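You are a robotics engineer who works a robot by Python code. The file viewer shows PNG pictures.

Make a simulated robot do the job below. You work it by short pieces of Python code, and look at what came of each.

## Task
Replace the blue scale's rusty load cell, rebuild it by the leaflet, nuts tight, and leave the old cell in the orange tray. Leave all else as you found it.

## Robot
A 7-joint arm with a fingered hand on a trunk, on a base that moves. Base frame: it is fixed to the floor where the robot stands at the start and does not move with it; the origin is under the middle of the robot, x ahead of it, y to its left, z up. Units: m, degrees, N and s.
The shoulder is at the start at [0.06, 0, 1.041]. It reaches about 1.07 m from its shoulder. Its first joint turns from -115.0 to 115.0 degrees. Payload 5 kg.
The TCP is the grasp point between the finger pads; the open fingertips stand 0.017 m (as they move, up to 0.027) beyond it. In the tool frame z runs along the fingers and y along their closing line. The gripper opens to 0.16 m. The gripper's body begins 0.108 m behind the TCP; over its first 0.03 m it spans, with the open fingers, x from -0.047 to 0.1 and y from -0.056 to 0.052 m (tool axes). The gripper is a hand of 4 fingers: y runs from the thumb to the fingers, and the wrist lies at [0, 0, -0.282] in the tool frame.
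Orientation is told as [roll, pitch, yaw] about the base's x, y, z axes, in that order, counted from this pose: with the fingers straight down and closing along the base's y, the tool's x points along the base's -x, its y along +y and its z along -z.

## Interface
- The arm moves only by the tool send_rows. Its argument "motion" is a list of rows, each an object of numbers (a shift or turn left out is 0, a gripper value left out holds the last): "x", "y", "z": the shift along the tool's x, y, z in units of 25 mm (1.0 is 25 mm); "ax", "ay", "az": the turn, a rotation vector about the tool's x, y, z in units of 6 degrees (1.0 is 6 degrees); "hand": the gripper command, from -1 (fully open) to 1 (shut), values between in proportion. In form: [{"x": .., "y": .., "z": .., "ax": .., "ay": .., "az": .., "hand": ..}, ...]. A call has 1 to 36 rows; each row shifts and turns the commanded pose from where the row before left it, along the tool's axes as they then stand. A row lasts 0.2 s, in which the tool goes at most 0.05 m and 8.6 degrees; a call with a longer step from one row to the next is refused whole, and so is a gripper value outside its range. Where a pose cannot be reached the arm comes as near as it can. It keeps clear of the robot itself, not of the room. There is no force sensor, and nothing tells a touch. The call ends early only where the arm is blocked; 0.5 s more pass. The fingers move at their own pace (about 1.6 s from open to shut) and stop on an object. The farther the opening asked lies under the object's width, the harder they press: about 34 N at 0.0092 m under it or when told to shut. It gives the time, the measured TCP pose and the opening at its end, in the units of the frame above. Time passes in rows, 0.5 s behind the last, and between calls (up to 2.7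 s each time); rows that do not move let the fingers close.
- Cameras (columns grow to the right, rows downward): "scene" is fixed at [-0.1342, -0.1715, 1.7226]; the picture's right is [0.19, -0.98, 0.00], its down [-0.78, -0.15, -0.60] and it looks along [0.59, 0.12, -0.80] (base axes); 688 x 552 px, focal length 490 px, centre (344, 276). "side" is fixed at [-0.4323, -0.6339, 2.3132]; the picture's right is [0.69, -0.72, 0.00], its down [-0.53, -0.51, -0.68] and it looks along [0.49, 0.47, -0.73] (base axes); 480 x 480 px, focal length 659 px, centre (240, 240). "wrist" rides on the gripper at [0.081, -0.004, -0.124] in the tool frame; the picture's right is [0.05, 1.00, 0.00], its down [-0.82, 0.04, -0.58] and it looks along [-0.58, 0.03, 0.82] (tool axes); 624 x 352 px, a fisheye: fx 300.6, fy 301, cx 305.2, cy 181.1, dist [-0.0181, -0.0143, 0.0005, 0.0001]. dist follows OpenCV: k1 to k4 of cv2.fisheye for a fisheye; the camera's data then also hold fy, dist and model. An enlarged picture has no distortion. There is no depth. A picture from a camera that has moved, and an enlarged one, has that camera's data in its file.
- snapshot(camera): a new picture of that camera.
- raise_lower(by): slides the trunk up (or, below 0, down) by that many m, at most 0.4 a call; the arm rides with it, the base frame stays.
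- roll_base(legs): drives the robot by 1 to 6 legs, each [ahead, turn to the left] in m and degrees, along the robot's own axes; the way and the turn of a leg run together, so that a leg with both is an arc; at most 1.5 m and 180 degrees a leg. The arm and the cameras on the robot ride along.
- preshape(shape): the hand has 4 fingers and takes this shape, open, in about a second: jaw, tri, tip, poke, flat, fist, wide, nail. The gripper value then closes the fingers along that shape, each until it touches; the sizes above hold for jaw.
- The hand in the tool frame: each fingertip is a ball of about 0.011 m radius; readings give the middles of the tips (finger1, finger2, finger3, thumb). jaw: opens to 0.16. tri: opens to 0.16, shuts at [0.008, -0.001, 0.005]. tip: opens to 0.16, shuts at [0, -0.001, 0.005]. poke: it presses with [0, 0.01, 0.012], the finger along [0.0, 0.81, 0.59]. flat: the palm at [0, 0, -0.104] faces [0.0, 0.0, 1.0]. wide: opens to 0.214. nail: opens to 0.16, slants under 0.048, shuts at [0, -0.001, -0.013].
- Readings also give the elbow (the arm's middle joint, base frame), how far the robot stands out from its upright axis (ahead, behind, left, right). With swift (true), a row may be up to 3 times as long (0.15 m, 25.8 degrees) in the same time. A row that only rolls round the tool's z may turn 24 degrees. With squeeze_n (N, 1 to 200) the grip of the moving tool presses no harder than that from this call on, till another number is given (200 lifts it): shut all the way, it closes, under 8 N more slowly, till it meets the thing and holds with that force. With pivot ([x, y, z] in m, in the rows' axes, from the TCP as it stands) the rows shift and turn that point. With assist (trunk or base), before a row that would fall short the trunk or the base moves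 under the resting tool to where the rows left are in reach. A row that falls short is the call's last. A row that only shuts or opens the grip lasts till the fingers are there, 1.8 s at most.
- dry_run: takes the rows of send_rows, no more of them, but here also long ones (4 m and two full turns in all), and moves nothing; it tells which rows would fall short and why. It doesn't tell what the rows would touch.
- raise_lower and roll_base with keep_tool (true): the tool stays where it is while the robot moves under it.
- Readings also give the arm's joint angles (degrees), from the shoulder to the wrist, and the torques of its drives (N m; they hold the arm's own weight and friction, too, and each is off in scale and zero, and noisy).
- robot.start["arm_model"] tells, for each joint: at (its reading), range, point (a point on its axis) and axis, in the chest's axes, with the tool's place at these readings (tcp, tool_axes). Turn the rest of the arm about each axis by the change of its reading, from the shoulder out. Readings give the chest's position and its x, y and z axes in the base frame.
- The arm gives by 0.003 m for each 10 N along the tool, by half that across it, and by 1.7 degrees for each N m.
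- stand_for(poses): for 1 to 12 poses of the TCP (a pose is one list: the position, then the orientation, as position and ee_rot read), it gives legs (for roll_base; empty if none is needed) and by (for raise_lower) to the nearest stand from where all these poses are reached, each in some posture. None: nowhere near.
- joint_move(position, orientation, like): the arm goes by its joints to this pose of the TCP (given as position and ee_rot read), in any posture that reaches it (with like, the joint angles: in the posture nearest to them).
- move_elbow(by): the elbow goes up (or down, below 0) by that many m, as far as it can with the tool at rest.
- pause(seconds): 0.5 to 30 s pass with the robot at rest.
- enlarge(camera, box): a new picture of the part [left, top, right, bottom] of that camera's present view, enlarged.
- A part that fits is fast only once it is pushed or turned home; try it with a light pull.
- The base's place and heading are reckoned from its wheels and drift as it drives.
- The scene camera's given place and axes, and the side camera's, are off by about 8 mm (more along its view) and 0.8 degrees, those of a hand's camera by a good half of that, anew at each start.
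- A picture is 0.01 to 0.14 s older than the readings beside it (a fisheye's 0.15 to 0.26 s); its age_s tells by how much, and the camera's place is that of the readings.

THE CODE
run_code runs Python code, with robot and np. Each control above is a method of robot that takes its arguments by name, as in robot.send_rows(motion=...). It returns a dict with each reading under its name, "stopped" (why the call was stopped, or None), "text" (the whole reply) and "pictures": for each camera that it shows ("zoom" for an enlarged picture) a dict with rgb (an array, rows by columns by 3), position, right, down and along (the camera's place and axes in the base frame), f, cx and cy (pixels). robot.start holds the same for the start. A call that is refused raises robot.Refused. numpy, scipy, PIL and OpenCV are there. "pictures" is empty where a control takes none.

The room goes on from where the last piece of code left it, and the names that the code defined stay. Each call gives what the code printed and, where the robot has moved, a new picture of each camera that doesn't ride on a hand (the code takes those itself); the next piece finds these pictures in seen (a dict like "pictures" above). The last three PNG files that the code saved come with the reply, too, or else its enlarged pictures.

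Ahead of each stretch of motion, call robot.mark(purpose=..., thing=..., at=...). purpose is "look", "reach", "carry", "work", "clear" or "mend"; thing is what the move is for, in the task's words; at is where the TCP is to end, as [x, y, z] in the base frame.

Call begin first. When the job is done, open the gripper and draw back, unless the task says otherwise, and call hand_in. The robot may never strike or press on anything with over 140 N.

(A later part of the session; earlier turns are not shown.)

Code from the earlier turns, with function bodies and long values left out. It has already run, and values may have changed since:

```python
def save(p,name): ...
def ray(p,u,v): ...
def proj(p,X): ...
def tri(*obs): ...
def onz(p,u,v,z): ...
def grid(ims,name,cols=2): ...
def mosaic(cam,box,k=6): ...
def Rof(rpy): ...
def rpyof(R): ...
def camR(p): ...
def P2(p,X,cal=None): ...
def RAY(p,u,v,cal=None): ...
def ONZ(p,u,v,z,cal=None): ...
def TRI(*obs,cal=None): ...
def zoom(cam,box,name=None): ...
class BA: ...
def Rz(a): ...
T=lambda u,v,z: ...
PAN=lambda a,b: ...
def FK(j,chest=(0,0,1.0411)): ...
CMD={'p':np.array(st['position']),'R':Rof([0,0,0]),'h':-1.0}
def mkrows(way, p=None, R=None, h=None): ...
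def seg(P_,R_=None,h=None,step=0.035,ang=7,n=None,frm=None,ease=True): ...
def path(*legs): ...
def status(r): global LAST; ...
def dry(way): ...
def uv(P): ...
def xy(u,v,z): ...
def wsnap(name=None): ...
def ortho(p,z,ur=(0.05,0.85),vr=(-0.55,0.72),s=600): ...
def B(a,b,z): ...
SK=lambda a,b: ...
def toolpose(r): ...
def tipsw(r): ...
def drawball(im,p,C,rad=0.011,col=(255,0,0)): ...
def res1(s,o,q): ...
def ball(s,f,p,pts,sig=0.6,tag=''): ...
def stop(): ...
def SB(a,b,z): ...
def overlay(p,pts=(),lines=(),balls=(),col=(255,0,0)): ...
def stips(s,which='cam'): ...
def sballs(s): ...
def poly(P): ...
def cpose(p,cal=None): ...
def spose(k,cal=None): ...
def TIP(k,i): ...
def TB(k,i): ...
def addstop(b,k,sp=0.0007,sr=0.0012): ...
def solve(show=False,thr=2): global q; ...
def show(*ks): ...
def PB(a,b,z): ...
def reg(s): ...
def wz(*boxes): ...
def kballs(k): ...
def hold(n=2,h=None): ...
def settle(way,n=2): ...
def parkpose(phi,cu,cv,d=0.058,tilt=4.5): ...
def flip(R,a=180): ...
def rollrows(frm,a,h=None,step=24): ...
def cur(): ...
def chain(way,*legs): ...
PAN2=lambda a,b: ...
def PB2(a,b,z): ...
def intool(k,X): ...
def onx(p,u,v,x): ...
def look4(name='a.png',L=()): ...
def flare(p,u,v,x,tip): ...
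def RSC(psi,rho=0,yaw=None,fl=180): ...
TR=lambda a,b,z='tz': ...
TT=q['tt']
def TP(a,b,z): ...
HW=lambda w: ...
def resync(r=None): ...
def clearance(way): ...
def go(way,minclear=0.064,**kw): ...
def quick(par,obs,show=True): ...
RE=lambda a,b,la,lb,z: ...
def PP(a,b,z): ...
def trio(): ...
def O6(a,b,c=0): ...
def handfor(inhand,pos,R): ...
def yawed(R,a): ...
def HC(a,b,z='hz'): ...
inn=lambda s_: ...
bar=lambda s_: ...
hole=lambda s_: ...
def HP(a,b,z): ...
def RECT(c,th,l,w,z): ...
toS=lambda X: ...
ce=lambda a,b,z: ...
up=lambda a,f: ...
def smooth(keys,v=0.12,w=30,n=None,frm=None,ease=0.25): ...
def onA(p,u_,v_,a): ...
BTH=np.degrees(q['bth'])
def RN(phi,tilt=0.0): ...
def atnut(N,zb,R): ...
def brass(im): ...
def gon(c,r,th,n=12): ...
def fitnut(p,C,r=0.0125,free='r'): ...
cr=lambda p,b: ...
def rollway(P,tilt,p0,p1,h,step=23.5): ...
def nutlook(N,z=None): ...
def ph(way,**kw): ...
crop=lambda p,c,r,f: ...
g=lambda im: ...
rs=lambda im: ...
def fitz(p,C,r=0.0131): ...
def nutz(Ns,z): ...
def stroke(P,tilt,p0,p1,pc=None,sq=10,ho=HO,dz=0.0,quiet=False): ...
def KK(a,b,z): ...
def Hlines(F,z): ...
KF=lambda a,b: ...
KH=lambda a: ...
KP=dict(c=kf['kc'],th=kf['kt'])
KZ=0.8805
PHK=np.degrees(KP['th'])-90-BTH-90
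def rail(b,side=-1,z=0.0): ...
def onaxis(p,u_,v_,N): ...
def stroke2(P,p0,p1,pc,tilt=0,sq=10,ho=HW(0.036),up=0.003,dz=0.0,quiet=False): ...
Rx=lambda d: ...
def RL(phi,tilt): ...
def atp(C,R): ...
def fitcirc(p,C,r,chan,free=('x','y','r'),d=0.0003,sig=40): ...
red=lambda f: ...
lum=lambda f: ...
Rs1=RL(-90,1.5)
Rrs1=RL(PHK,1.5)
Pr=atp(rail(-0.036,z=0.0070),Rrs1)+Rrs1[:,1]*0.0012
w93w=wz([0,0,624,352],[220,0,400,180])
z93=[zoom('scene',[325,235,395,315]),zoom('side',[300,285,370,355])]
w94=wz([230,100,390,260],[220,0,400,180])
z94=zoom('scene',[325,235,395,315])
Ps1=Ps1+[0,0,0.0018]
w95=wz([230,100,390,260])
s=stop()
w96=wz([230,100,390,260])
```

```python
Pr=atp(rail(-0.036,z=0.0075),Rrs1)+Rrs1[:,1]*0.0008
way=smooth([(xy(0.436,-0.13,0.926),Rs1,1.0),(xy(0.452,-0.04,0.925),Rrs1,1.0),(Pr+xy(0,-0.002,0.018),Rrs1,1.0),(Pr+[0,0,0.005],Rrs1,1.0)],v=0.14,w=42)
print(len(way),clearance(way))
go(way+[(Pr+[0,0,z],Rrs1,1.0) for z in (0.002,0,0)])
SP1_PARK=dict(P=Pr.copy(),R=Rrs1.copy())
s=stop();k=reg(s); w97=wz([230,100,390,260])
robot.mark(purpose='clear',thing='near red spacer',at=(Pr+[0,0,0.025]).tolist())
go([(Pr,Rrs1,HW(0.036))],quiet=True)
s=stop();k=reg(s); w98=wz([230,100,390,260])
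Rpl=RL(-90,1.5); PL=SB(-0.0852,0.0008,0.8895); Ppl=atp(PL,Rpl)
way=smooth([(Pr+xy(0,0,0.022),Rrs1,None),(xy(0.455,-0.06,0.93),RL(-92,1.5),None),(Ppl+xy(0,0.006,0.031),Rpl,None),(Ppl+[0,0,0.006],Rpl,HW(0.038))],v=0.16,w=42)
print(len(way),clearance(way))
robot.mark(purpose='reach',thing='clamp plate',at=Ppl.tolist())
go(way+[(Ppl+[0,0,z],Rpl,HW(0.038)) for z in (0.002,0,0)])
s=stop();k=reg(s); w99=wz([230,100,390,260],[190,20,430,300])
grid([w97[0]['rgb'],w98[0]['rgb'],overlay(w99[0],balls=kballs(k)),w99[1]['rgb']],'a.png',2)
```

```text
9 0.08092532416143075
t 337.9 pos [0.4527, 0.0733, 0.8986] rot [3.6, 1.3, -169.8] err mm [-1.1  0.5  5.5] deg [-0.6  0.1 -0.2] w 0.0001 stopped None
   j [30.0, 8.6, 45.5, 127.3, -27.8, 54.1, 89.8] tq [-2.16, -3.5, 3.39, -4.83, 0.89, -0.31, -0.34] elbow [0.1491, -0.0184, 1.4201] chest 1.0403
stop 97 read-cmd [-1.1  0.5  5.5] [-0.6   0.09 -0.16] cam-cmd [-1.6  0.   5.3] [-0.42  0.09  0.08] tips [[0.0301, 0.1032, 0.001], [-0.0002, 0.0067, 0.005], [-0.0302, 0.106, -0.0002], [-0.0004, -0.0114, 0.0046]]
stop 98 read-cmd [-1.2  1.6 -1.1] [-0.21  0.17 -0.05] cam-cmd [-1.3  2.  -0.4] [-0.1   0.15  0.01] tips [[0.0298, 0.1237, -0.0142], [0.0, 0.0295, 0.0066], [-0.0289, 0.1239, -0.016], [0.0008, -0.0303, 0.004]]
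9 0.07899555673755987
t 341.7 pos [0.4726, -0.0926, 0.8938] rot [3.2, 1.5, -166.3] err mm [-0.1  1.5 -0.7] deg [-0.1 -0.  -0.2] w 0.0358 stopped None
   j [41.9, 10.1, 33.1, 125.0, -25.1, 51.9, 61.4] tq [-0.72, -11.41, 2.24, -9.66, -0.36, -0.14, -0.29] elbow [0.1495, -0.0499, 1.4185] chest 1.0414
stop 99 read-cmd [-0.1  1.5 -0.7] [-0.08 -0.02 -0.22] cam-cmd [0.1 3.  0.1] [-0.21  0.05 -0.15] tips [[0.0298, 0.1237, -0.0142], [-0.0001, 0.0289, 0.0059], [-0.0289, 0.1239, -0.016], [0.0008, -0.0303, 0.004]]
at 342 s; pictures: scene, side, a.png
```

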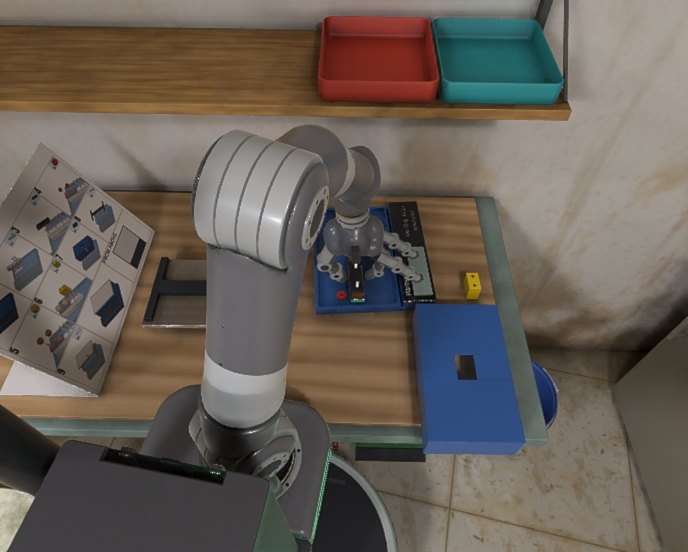

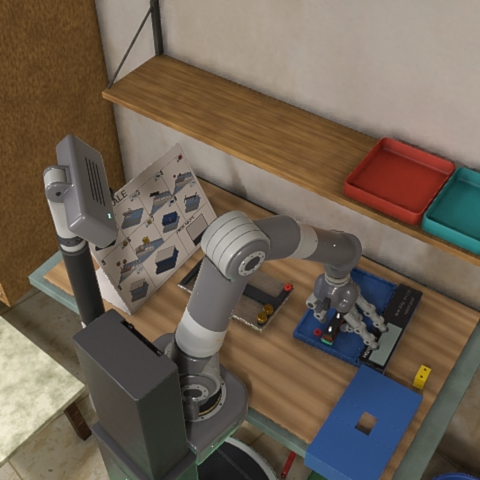

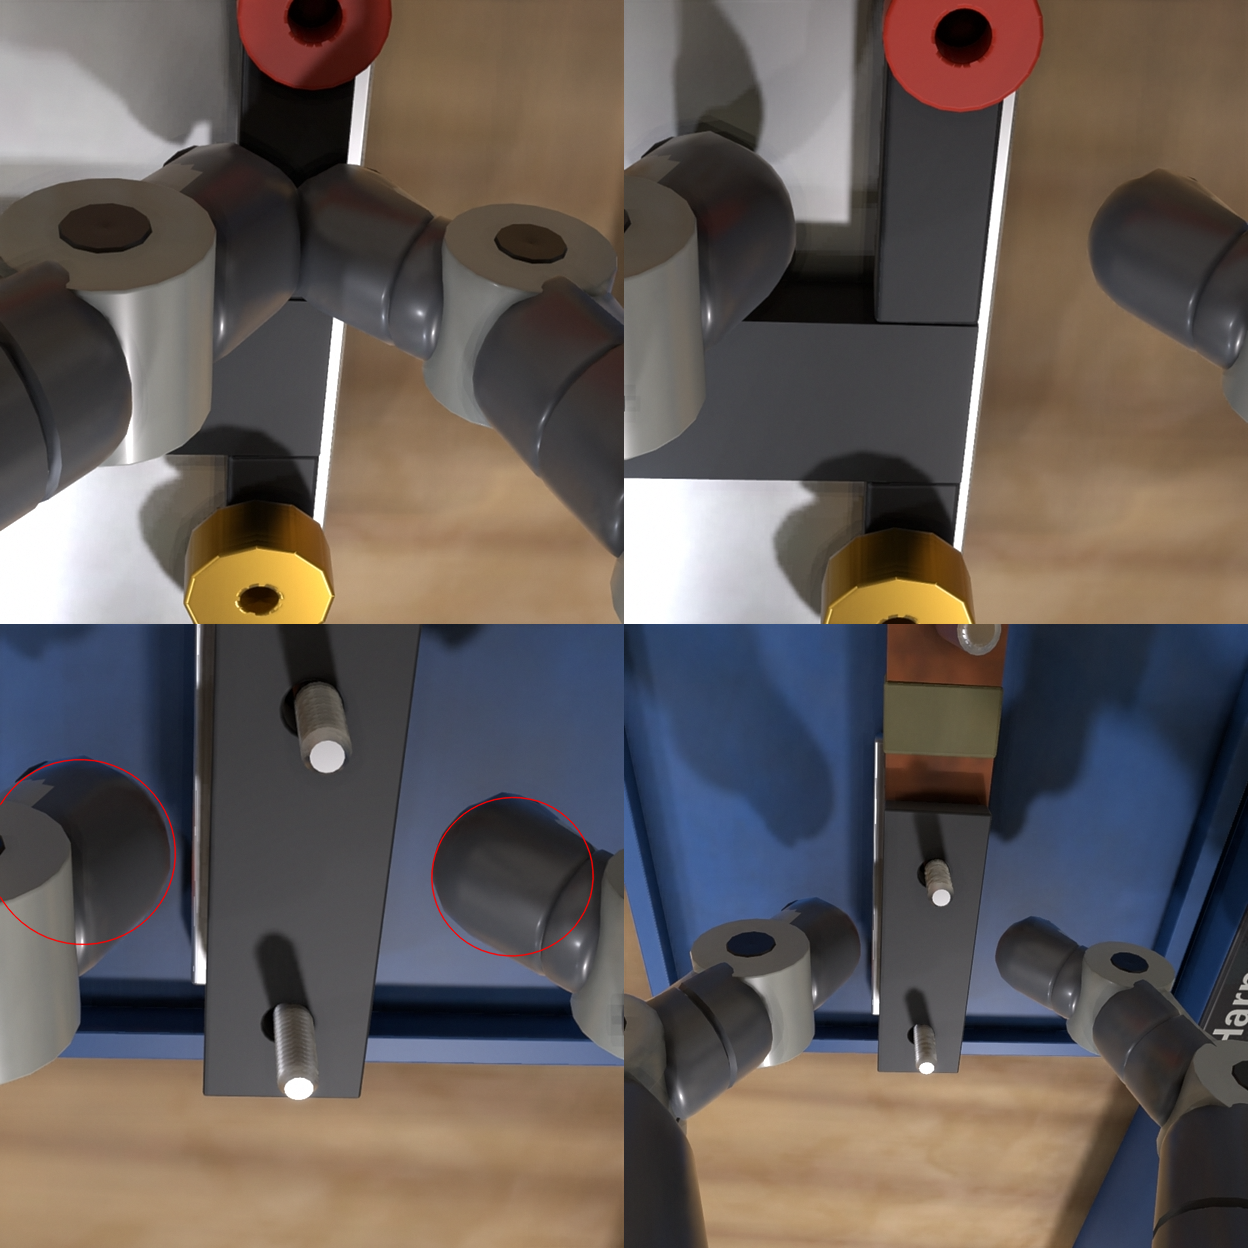

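```python
zsp=[zoom('scene',[325,270,375,315]),zoom('side',[295,310,345,355])]
Ppl=Ppl-[0,0,0.0016]
go([(Ppl,Rpl,HW(0.036))]+[(Ppl,Rpl,1.0)]*4,squeeze_n=12)
s=stop();k=reg(s); w100=wz([230,100,390,260])
robot.mark(purpose='carry',thing='clamp plate',at=rail(0.036,side=1,z=0.012).tolist())
go([(Ppl+[0,0,z],Rpl,1.0) for z in (0.002,0.005,0.008,0.009,0.009)])
s=stop();k=reg(s); w101=wz([230,100,390,260]); z101=zoom('scene',[325,235,395,315])
grid([w100[0]['rgb'],w101[0]['rgb'],z101['rgb'],zsp[0]['rgb']],'a.png',2)
```

```text
t 343.8 pos [0.4724, -0.0921, 0.8918] rot [3.2, 1.5, -166.3] err mm [-0.3  2.  -1.1] deg [-0.1 -0.  -0.2] w 0.0207 stopped None
   j [41.8, 10.3, 33.0, 125.0, -25.2, 51.7, 61.6] tq [-0.14, -11.43, 2.25, -9.69, -0.28, -0.03, -0.32] elbow [0.1486, -0.0526, 1.417] chest 1.0414
stop 100 read-cmd [-0.3  2.  -1.1] [-0.08 -0.02 -0.22] cam-cmd [-0.3  2.3  0.5] [-0.15  0.06 -0.05] tips [[0.0305, 0.1048, 0.0008], [0.0008, 0.021, 0.0062], [-0.0297, 0.102, 0.0009], [0.0005, -0.0215, 0.0043]]
t 344.9 pos [0.4723, -0.0925, 0.9006] rot [3.2, 1.5, -166.3] err mm [-0.4  1.6 -1.3] deg [-0.1 -0.  -0.2] w 0.0206 stopped None
   j [42.1, 9.3, 33.1, 124.5, -24.6, 53.2, 60.1] tq [-0.09, -10.8, 2.11, -10.22, -0.34, 0.05, -0.35] elbow [0.1445, -0.0468, 1.4187] chest 1.0414
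stop 101 read-cmd [-0.4  1.6 -1.3] [-0.08 -0.02 -0.22] cam-cmd [0.9 0.9 0.3] [-0.16  0.03 -0.05] tips [[0.0294, 0.1023, 0.0013], [0.0008, 0.021, 0.0062], [-0.0303, 0.0947, 0.0045], [0.0005, -0.0215, 0.0043]]
at 345 s; pictures: scene, side, a.png
```

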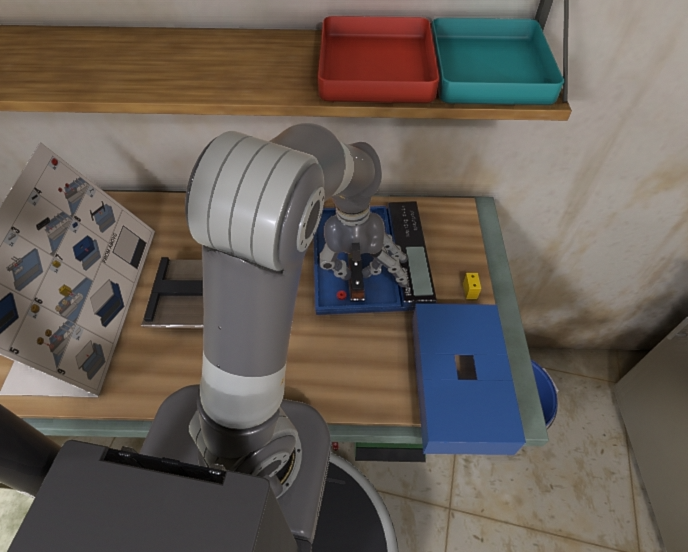

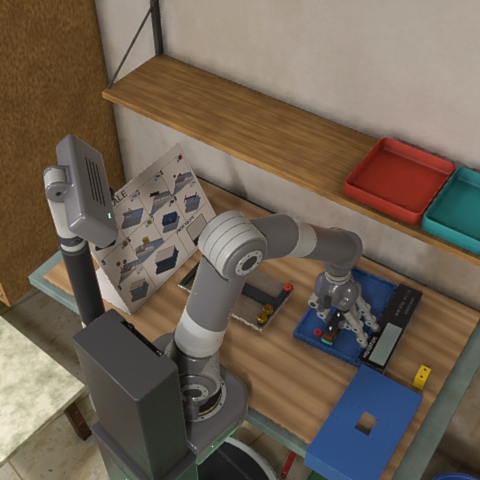

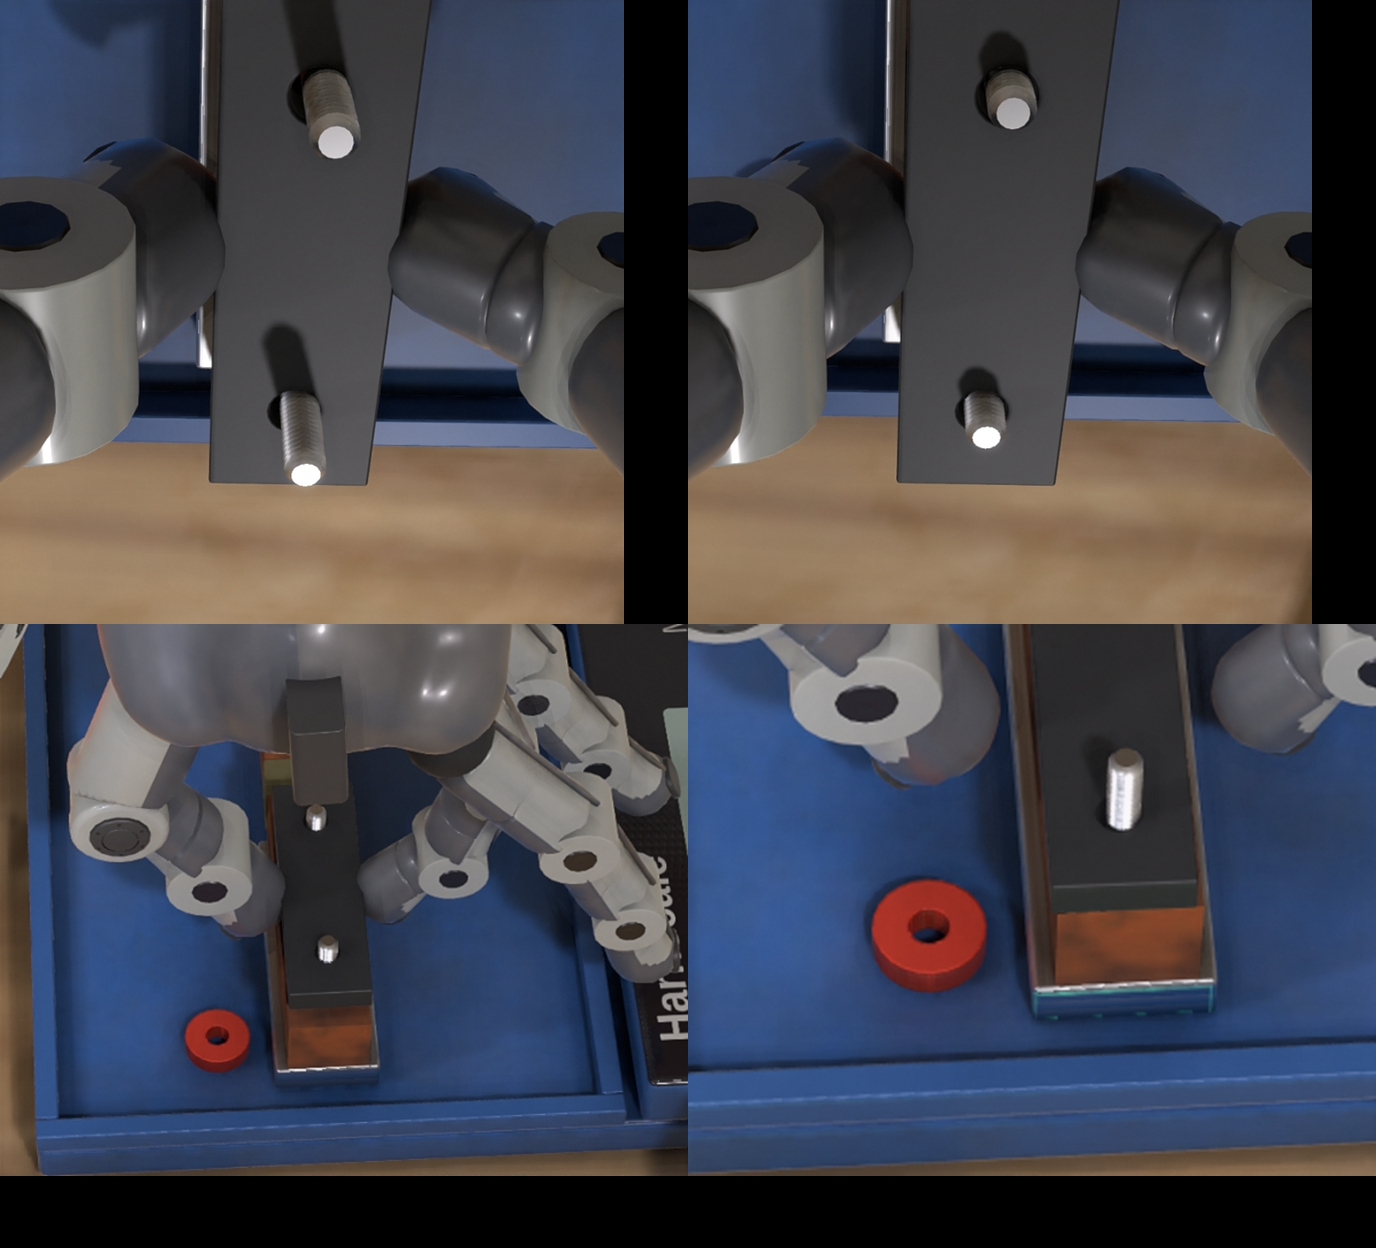

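```python
PLT_GRASP=dict(P=Ppl.copy(),R=Rpl.copy())
Rrp=RL(PHK,1.5); Prp=atp(rail(0.044,side=1,z=0.0068),Rrp)
way=smooth([(Ppl+[0,0,0.026],Rpl,1.0),(xy(0.44,-0.10,0.935),RL(-91,1.5),1.0),(xy(0.395,0.18,0.932),Rrp,1.0),(Prp+xy(0,-0.003,0.022),Rrp,1.0),(Prp+[0,0,0.008],Rrp,1.0)],v=0.16,w=42)
print(len(way),clearance(way)); r=dry(way+[(Prp,Rrp,1.0)])
go(settle(way,1))
s=stop();k=reg(s); w102=wz([0,0,624,352],[190,20,430,300])
grid([overlay(w102[0],lines=Hlines(KK,KZ)),overlay(w102[1],lines=Hlines(KK,KZ))],'a.png',2)
```

```text
20 0.08706956307485669
every row is in reach
fingertips at the last pose, as now bent (base frame): [[0.377, 0.213, 0.896], [0.333, 0.287, 0.887], [0.317, 0.209, 0.892], [0.326, 0.329, 0.887]]
t 349.2 pos [0.3293, 0.309, 0.9011] rot [3.2, 1.3, -169.7] err mm [-0.4  2.2  0.8] deg [-0.2  0.2 -0.1] w 0.0206 stopped None
   j [3.9, 16.1, 60.8, 123.8, -38.3, 60.6, 133.7] tq [-0.03, -9.15, 4.15, -9.17, -0.21, 0.12, -0.37] elbow [0.1903, 0.0259, 1.4083] chest 1.0418
stop 102 read-cmd [-0.4  2.2  0.8] [-0.21  0.17 -0.05] cam-cmd [ 1.1  2.  -0.7] [-0.39  0.12  0.12] tips [[0.0294, 0.1023, 0.0013], [0.0008, 0.021, 0.0062], [-0.0303, 0.0947, 0.0045], [0.0005, -0.0215, 0.0043]]
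at 349 s; pictures: scene, side, a.png
```

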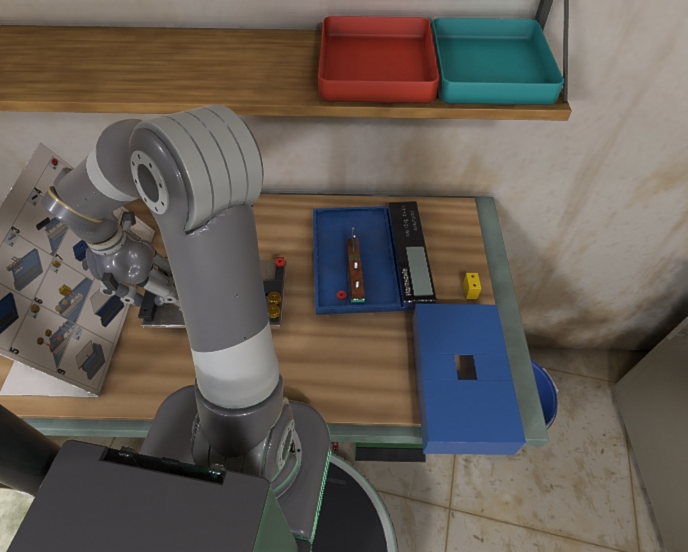

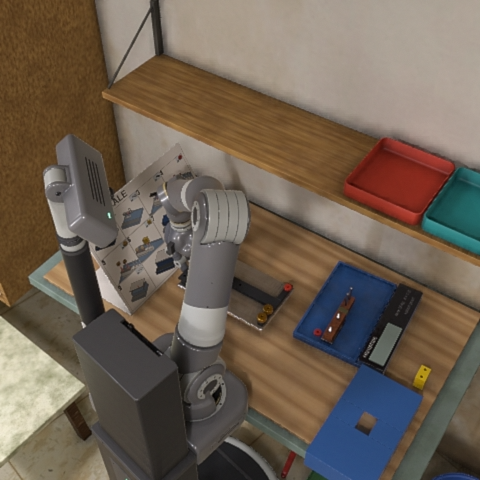

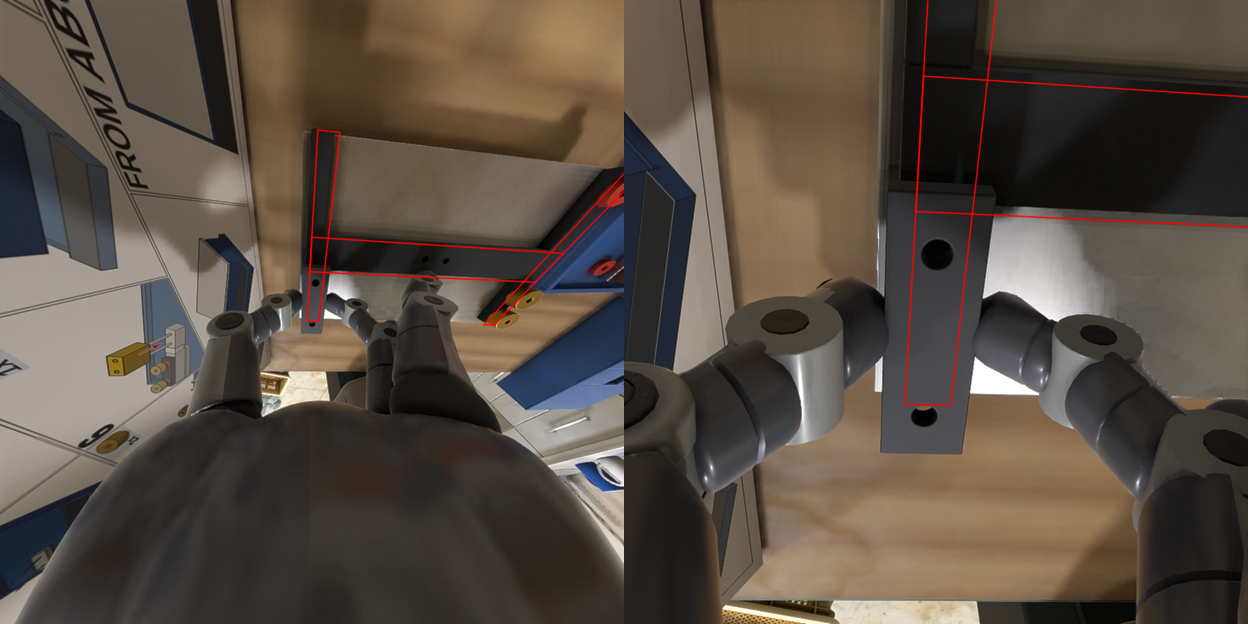

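```python
p=w102[1]
rl=(ONZ(p,284,30,KZ)+ONZ(p,353,30,KZ))/2; print(np.linalg.norm(ONZ(p,284,30,KZ)-ONZ(p,353,30,KZ)))
zt=spose('s102')[0][2]-0.0047
pc_=(ONZ(p,313,254,zt)+ONZ(p,300,415,zt))/2; print(np.linalg.norm(ONZ(p,313,254,zt)-ONZ(p,300,415,zt)))
av=Rz(KP['th'])[:,0]; d=(rl-pc_)@av; print(d)
Prp=Prp+av*d
go([(Prp+[0,0,z],Rrp,1.0) for z in (0.006,0.003,0.001,0,0)])
PLT_PARK=dict(P=Prp.copy(),R=Rrp.copy())
s=stop();k=reg(s); w103=wz([190,20,430,300])
robot.mark(purpose='clear',thing='clamp plate',at=(Prp+[0,0,0.03]).tolist())
go([(Prp,Rrp,HW(0.04))],quiet=True)
s=stop();k=reg(s); w104=wz([190,20,430,300])
z104=[zoom('scene',[325,215,395,315]),zoom('side',[305,275,375,355])]
grid([w103[0]['rgb'],w104[0]['rgb']]+[z['rgb'] for z in z104],'a.png',2)
```

```text
0.015440797340416366
0.05080846750374205
0.0013247870642133224
t 350.3 pos [0.3303, 0.3093, 0.8919] rot [3.2, 1.3, -169.7] err mm [ 0.8  1.2 -0.4] deg [-0.2  0.2 -0.1] w 0.0206 stopped None
   j [2.7, 17.1, 59.7, 124.2, -39.3, 59.3, 135.3] tq [0.17, -9.11, 4.16, -9.26, -0.2, 0.18, -0.36] elbow [0.195, 0.0289, 1.4077] chest 1.0418
stop 103 read-cmd [ 0.8  1.2 -0.4] [-0.21  0.17 -0.05] cam-cmd [-0.1  0.3 -0.8] [-0.25  0.12  0.17] tips [[0.0294, 0.1023, 0.0013], [0.0008, 0.021, 0.0062], [-0.0303, 0.0947, 0.0045], [0.0005, -0.0215, 0.0043]]
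stop 104 read-cmd [ 0.5  1.2 -0.3] [-0.21  0.17 -0.05] cam-cmd [-0.4  0.3 -0.7] [-0.26  0.13  0.16] tips [[0.0301, 0.1182, -0.009], [0.0004, 0.0305, 0.0063], [-0.0299, 0.1234, -0.014], [0.0001, -0.0326, 0.0035]]
at 352 s; pictures: scene, side, a.png
```

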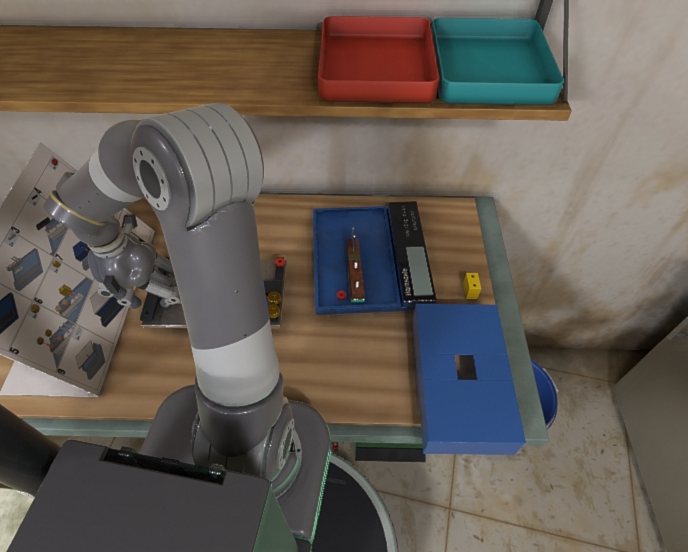

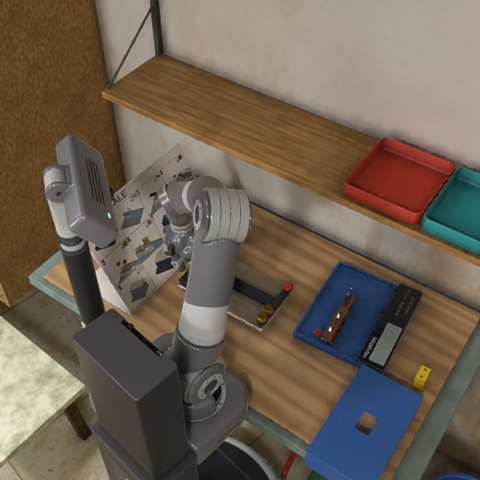

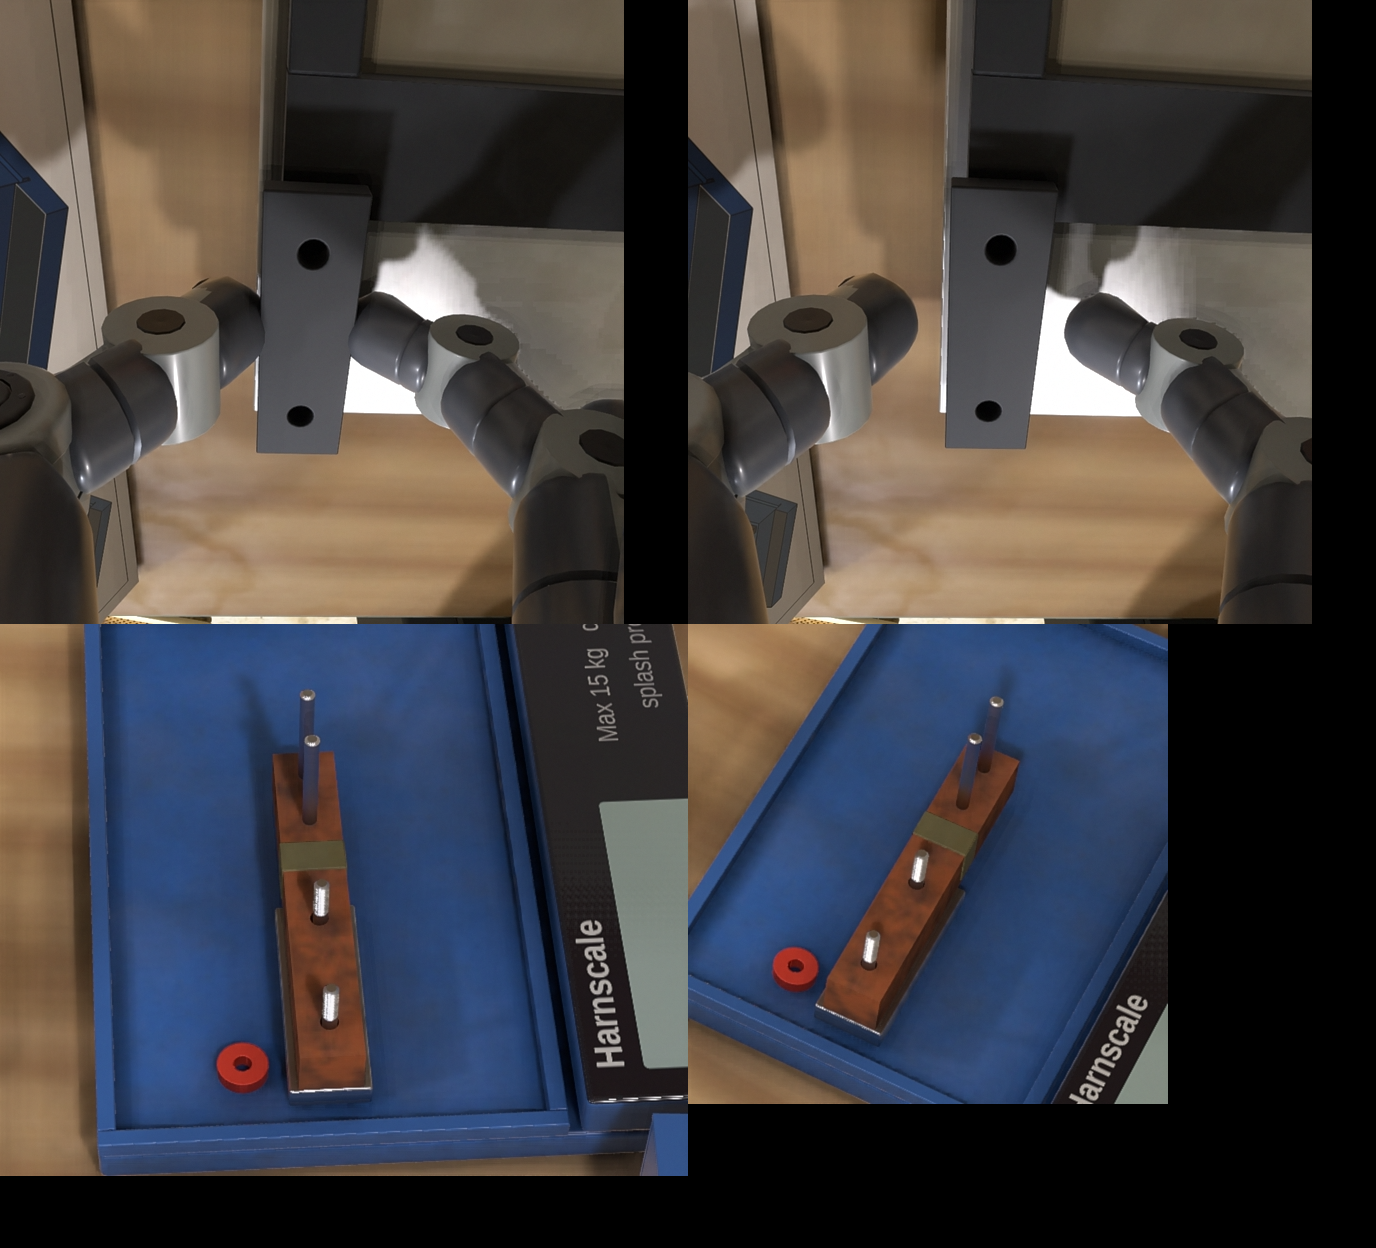

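```python
zl=[zoom('scene',[0,130,200,430]),zoom('side',[60,130,240,330])]
sc0=dict(seen['scene']); sc0['cam']='scene'; sd0=dict(seen['side']); sd0['cam']='side'
for nm,a_,b_ in (('top far',(42,144),(179,143)),('base far',(154,231),(220,226)),('base near',(99,395),(131,314))):
    X,res=TRI((sc0,*a_),(sd0,*b_)); print(nm,np.round(uv(X),3),res)
print('wedge back foot',np.round(uv(ONZ(sc0,1,394,0.8334)),3))
Rlk=Rz(TT)@Rx(30)@Rz(-TT)@RSC(0,0,np.degrees(TT)+90)
print(np.round(Rz(-TT)@Rlk,2))
```

```text
top far [0.629 0.477 1.078] [array([-0., -0.]), array([0., 0.])]
base far [0.581 0.299 0.871] [array([0.2, 0.1]), array([-0.1, -0.1])]
base near [0.189 0.314 0.848] [array([-1. ,  0.6]), array([ 0.7, -0. ])]
wedge back foot [0.194 0.507 0.833]
[[-0.    1.    0.  ]
 [ 0.87  0.    0.5 ]
 [ 0.5   0.   -0.87]]
at 352 s; pictures: 867_zoom.png, 868_zoom.png
```

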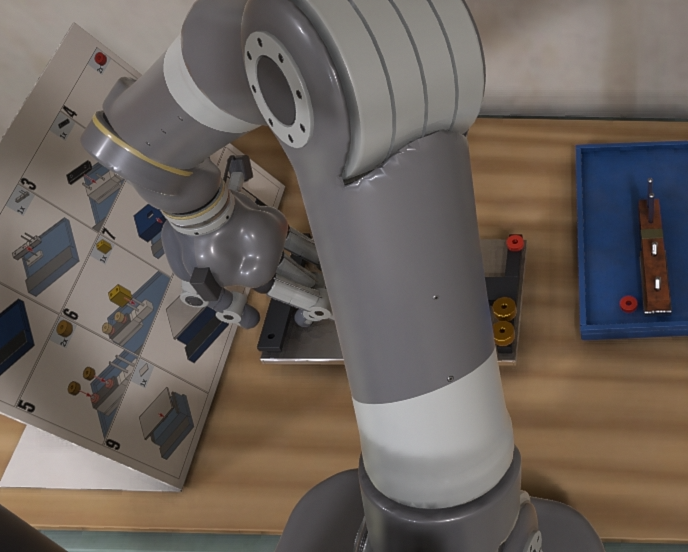

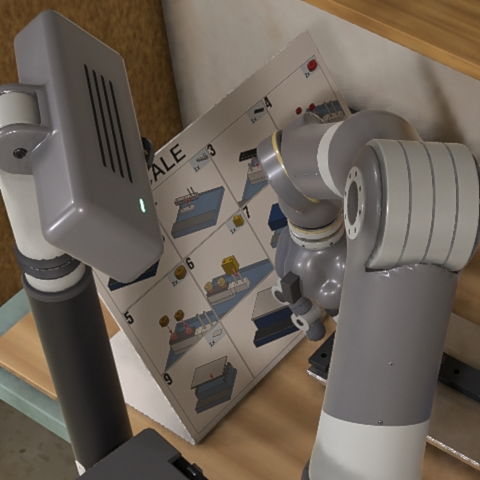

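```python
Plk=xy(0.33,0.505,1.16)
P0=CMD['p'].copy()
Rm=Rz(TT)@Rx(8)@Rz(-TT)@RSC(0,0,np.degrees(TT)+35)
way=smooth([(P0+[0,0,0.04],Rrp,None),(xy(0.355,0.27,1.03),Rm,None),(xy(0.335,0.40,1.135),Rz(TT)@Rx(22)@Rz(-TT)@RSC(0,0,np.degrees(TT)+72),None),(Plk,Rlk,None)],v=0.2,w=40)
print(len(way),clearance(way)); r=dry(way)
if 'every row' in r['text']:
    robot.mark(purpose='look',thing='new load cell',at=Plk.tolist())
    go(settle(way,1))
    s=stop();k=reg(s); w105=wz([0,0,624,352],[150,0,470,300])
    grid([p['rgb'] for p in w105],'a.png'); save(s['fish'],'b.png')
```

```text
18 0.15862533768301124
every row is in reach
fingertips at the last pose, as now bent (base frame): [[0.357, 0.594, 1.182], [0.273, 0.561, 1.154], [0.371, 0.541, 1.156], [0.211, 0.55, 1.156]]
t 355.8 pos [0.2434, 0.5538, 1.1591] rot [-0.1, 29.7, -80.4] err mm [ 0.4  1.7 -0.9] deg [-0.3  0.   0.2] w 0.0391 stopped None
   j [-8.7, 8.5, 61.0, 94.0, -8.7, 66.2, 36.8] tq [-0.19, -7.99, 2.96, -12.57, 0.24, -0.58, -0.43] elbow [0.1295, 0.0446, 1.421] chest 1.0416
stop 105 read-cmd [ 0.4  1.7 -0.9] [-0.31  0.04  0.24] cam-cmd [-0.6  2.4 -0.9] [-0.31 -0.07  0.19] tips [[0.0305, 0.125, -0.0147], [0.0004, 0.0305, 0.0063], [-0.0299, 0.1253, -0.0152], [0.0001, -0.0326, 0.0035]]
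at 356 s; pictures: scene, side, a.png, b.png
```

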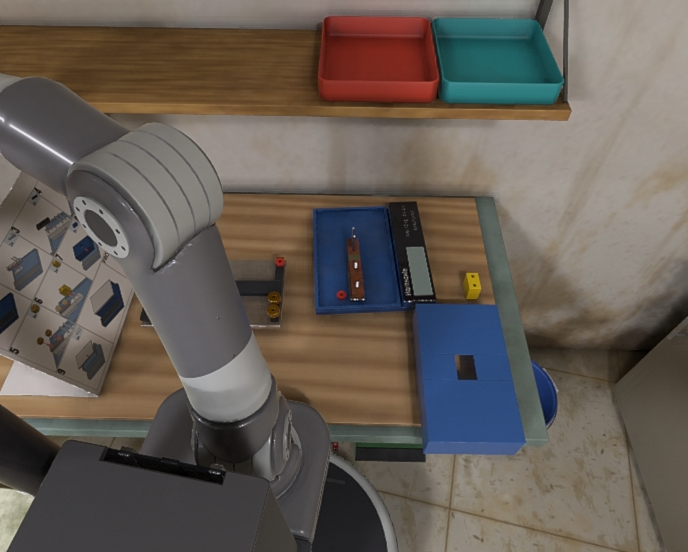

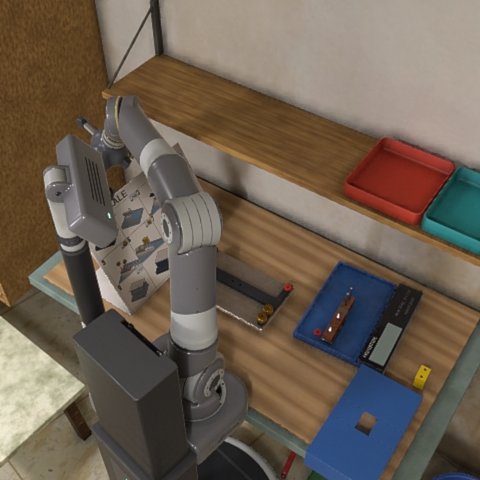

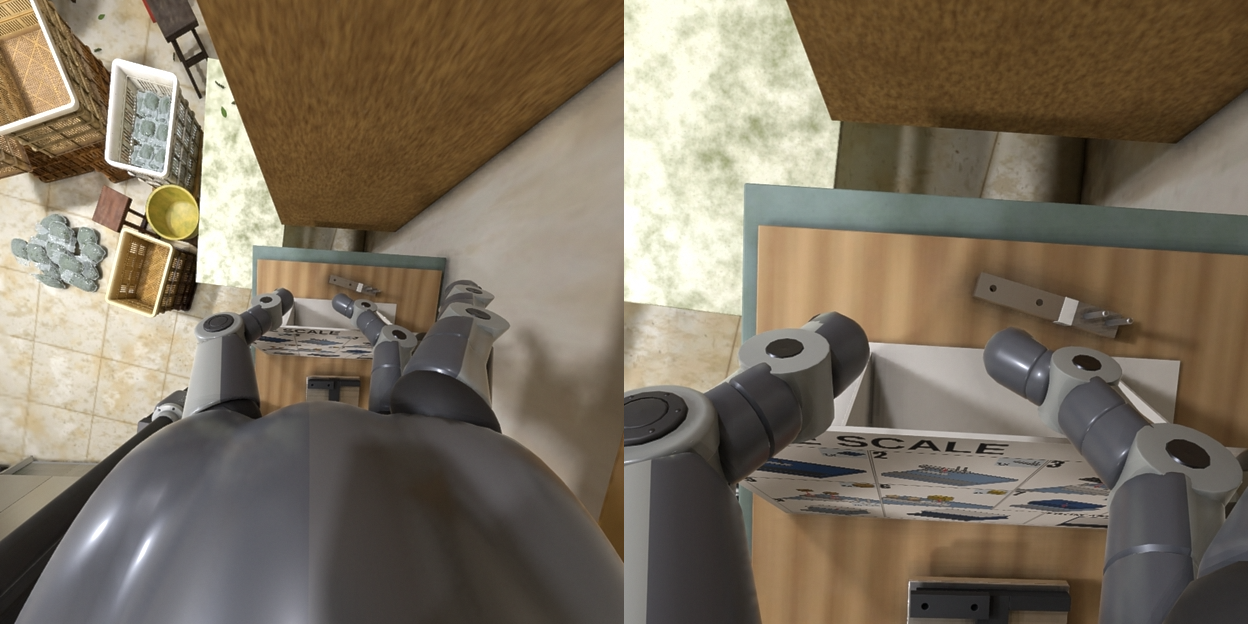

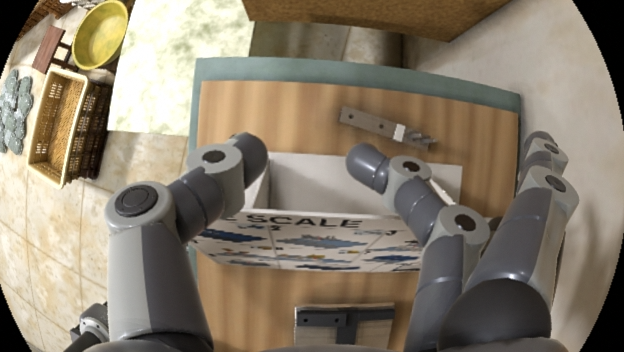

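```python
w105b=wz([325,95,445,165],[220,110,480,300],[200,0,460,110])
grid([p['rgb'] for p in w105b],'a.png',3)
p=w105[1]
for nm,px,z in (('cell tl',(356,271),0.855),('cell bl',(349,297),0.855),('cell tr',(502,317),0.855),('cell br',(494,338),0.855),('h1',(369,288),0.855),('h2',(415,302),0.855),('foot l',(245,342),0.836),('foot r',(556,359),0.836),('wood nl',(135,226),0.8334),('wood far',(620,254),0.8334),('teal',(121,184),0.818),('ward',(208,120),0.0),('ward2',(551,142),0.0)):
    print(nm,np.round(uv(ONZ(p,*px,z)),4))
print('cam',np.round(uv(cpose(p)[0]),3))
```

```text
cell tl [0.3866 0.5901 0.855 ]
cell bl [0.3815 0.5638 0.855 ]
cell tr [0.5403 0.5541 0.855 ]
cell br [0.5343 0.5322 0.855 ]
h1 [0.4011 0.5741 0.855 ]
h2 [0.4492 0.5632 0.855 ]
foot l [0.2767 0.5114 0.836 ]
foot r [0.6131 0.5148 0.836 ]
wood nl [0.1563 0.6238 0.8334]
wood far [0.6702 0.6306 0.8334]
teal [0.1348 0.6697 0.818 ]
ward [0.0545 1.1204 0.    ]
ward2 [1.0336 1.1333 0.    ]
cam [0.325 0.514 1.308]
at 356 s; pictures: a.png
```

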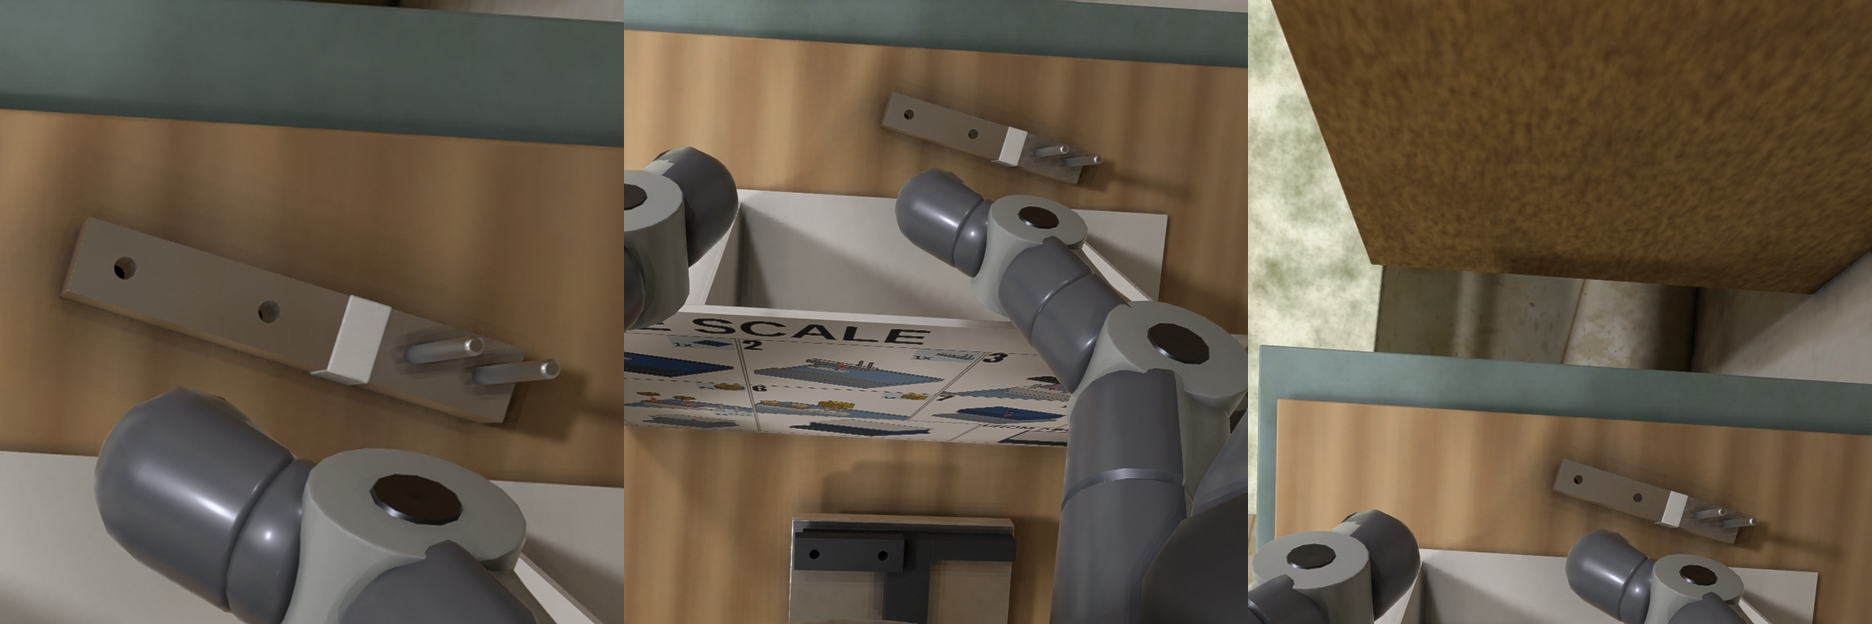

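```python
def onU(p,u_,v_,U):
    o,d=RAY(p,u_,v_); ax=Rz(TT)[:,0]; return o+d*(U-o@ax)/(d@ax)
print('wardrobe back-bottom',np.round(uv(onU(w105[1],551,142,0.778)),3),'side pic',[np.round(uv(onU(sd0,*px,0.778)),3) for px in((97,2),(123,170))])
print('shelf left end',np.round(uv(ONZ(sd0,103,93,1.25)),3),np.round(uv(ONZ(sd0,160,56,1.25)),3))
NC=dict(h1=ONZ(w105b[0],125,268,0.8554),h2=ONZ(w105b[0],268,311,0.8554)); d=NC['h2']-NC['h1']; print(np.linalg.norm(d),np.degrees(np.arctan2(d[1],d[0])),uv(NC['h1']),uv(NC['h2']))
cs=[ONZ(w105b[0],*px,0.8554) for px in((90,217),(62,290),(525,350),(503,421))]; d2=cs[2]+cs[3]-cs[0]-cs[1]; print(np.linalg.norm(d2)/2,np.degrees(np.arctan2(d2[1],d2[0])))
def RJ(yaw,tilt=3.3): return RSC(tilt,0,yaw,0)@Rx(-2.5)
Rcl=RJ(BTH); CL=SB(-0.058,0.0005,0.8742); Pcl=atp(CL,Rcl)
hov=Pcl+xy(-0.035,0,0.075)
Ra=Rz(TT)@Rx(18)@Rz(-TT)@RSC(0,0,np.degrees(TT)+108)
way=smooth([(xy(0.33,0.36,1.14),Ra,None),(xy(0.37,0.10,1.04),RSC(1,0,np.degrees(TT)+150),None),(hov,Rcl,None)],v=0.22,w=40)
print(len(way),clearance(way)); r=dry(way+[(Pcl,Rcl,None)] if False else way)
if 'every row' in r['text']:
    robot.mark(purpose='reach',thing='rusty load cell',at=Pcl.tolist())
    go(way)
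    r=robot.preshape(shape='jaw'); CMD['h']=-1; status(r)
    s=stop();k=reg(s); w106=wz([0,0,624,352],[200,0,420,220])
    CLL=poly([SB(a,b,0.881) for a,b in((-0.126,0.013),(-0.126,-0.012),(0.028,-0.012),(0.028,0.013))])
    grid([overlay(p,lines=CLL,pts=[SB(-0.0608,0.0005,0.9023),SB(-0.111,0.0005,0.9023)],balls=kballs(k)) for p in w106],'a.png')
```

```text
wardrobe back-bottom [0.778 0.91  0.472] side pic [array([0.778, 0.891, 1.336]), array([0.778, 0.905, 0.654])]
shelf left end [0.52  0.644 1.25 ] [0.757 0.635 1.25 ]
0.04926054890464059 -3.11968143845841 [0.40100511 0.57369942 0.8554    ] [0.44909334 0.56301653 0.8554    ]
0.1519819367446496 -3.1542837113946094
22 0.09799087961868325
every row is in reach
fingertips at the last pose, as now bent (base frame): [[0.403, 0.022, 0.973], [0.456, -0.062, 0.95], [0.462, 0.036, 0.976], [0.472, -0.123, 0.949]]
t 360.6 pos [0.4631, -0.0908, 0.9543] rot [2.6, -3.1, 13.6] err mm [-1.   1.3  0.1] deg [ 0.   0.2 -0.3] w 0.0391 stopped None
   j [12.3, 2.8, -3.1, 121.6, -12.3, 63.6, -139.2] tq [-0.7, -11.57, 1.03, -10.28, -0.05, 0.11, -0.28] elbow [0.1154, -0.0163, 1.4277] chest 1.0414
t 361.5 pos [0.463, -0.0905, 0.9545] rot [2.6, -3.1, 13.6] err mm [-1.1  1.6  0.3] deg [ 0.   0.2 -0.3] w 0.1596 stopped None
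   j [12.3, 2.8, -3.0, 121.6, -12.4, 63.5, -139.0] tq [0.0, -11.37, 0.83, -10.78, 0.0, 0.21, -0.32] elbow [0.1155, -0.0143, 1.4256] chest 1.0414
stop 106 read-cmd [-1.1  1.6  0.3] [ 0.05  0.22 -0.31] cam-cmd [-2.2  2.1  0.9] [ 0.01  0.15 -0.18] tips [[0.0297, 0.0918, 0.0056], [-0.0005, 0.0892, 0.0073], [-0.0299, 0.0914, 0.0061], [0.0005, -0.0884, 0.0061]]
at 362 s; pictures: scene, side, a.png
```

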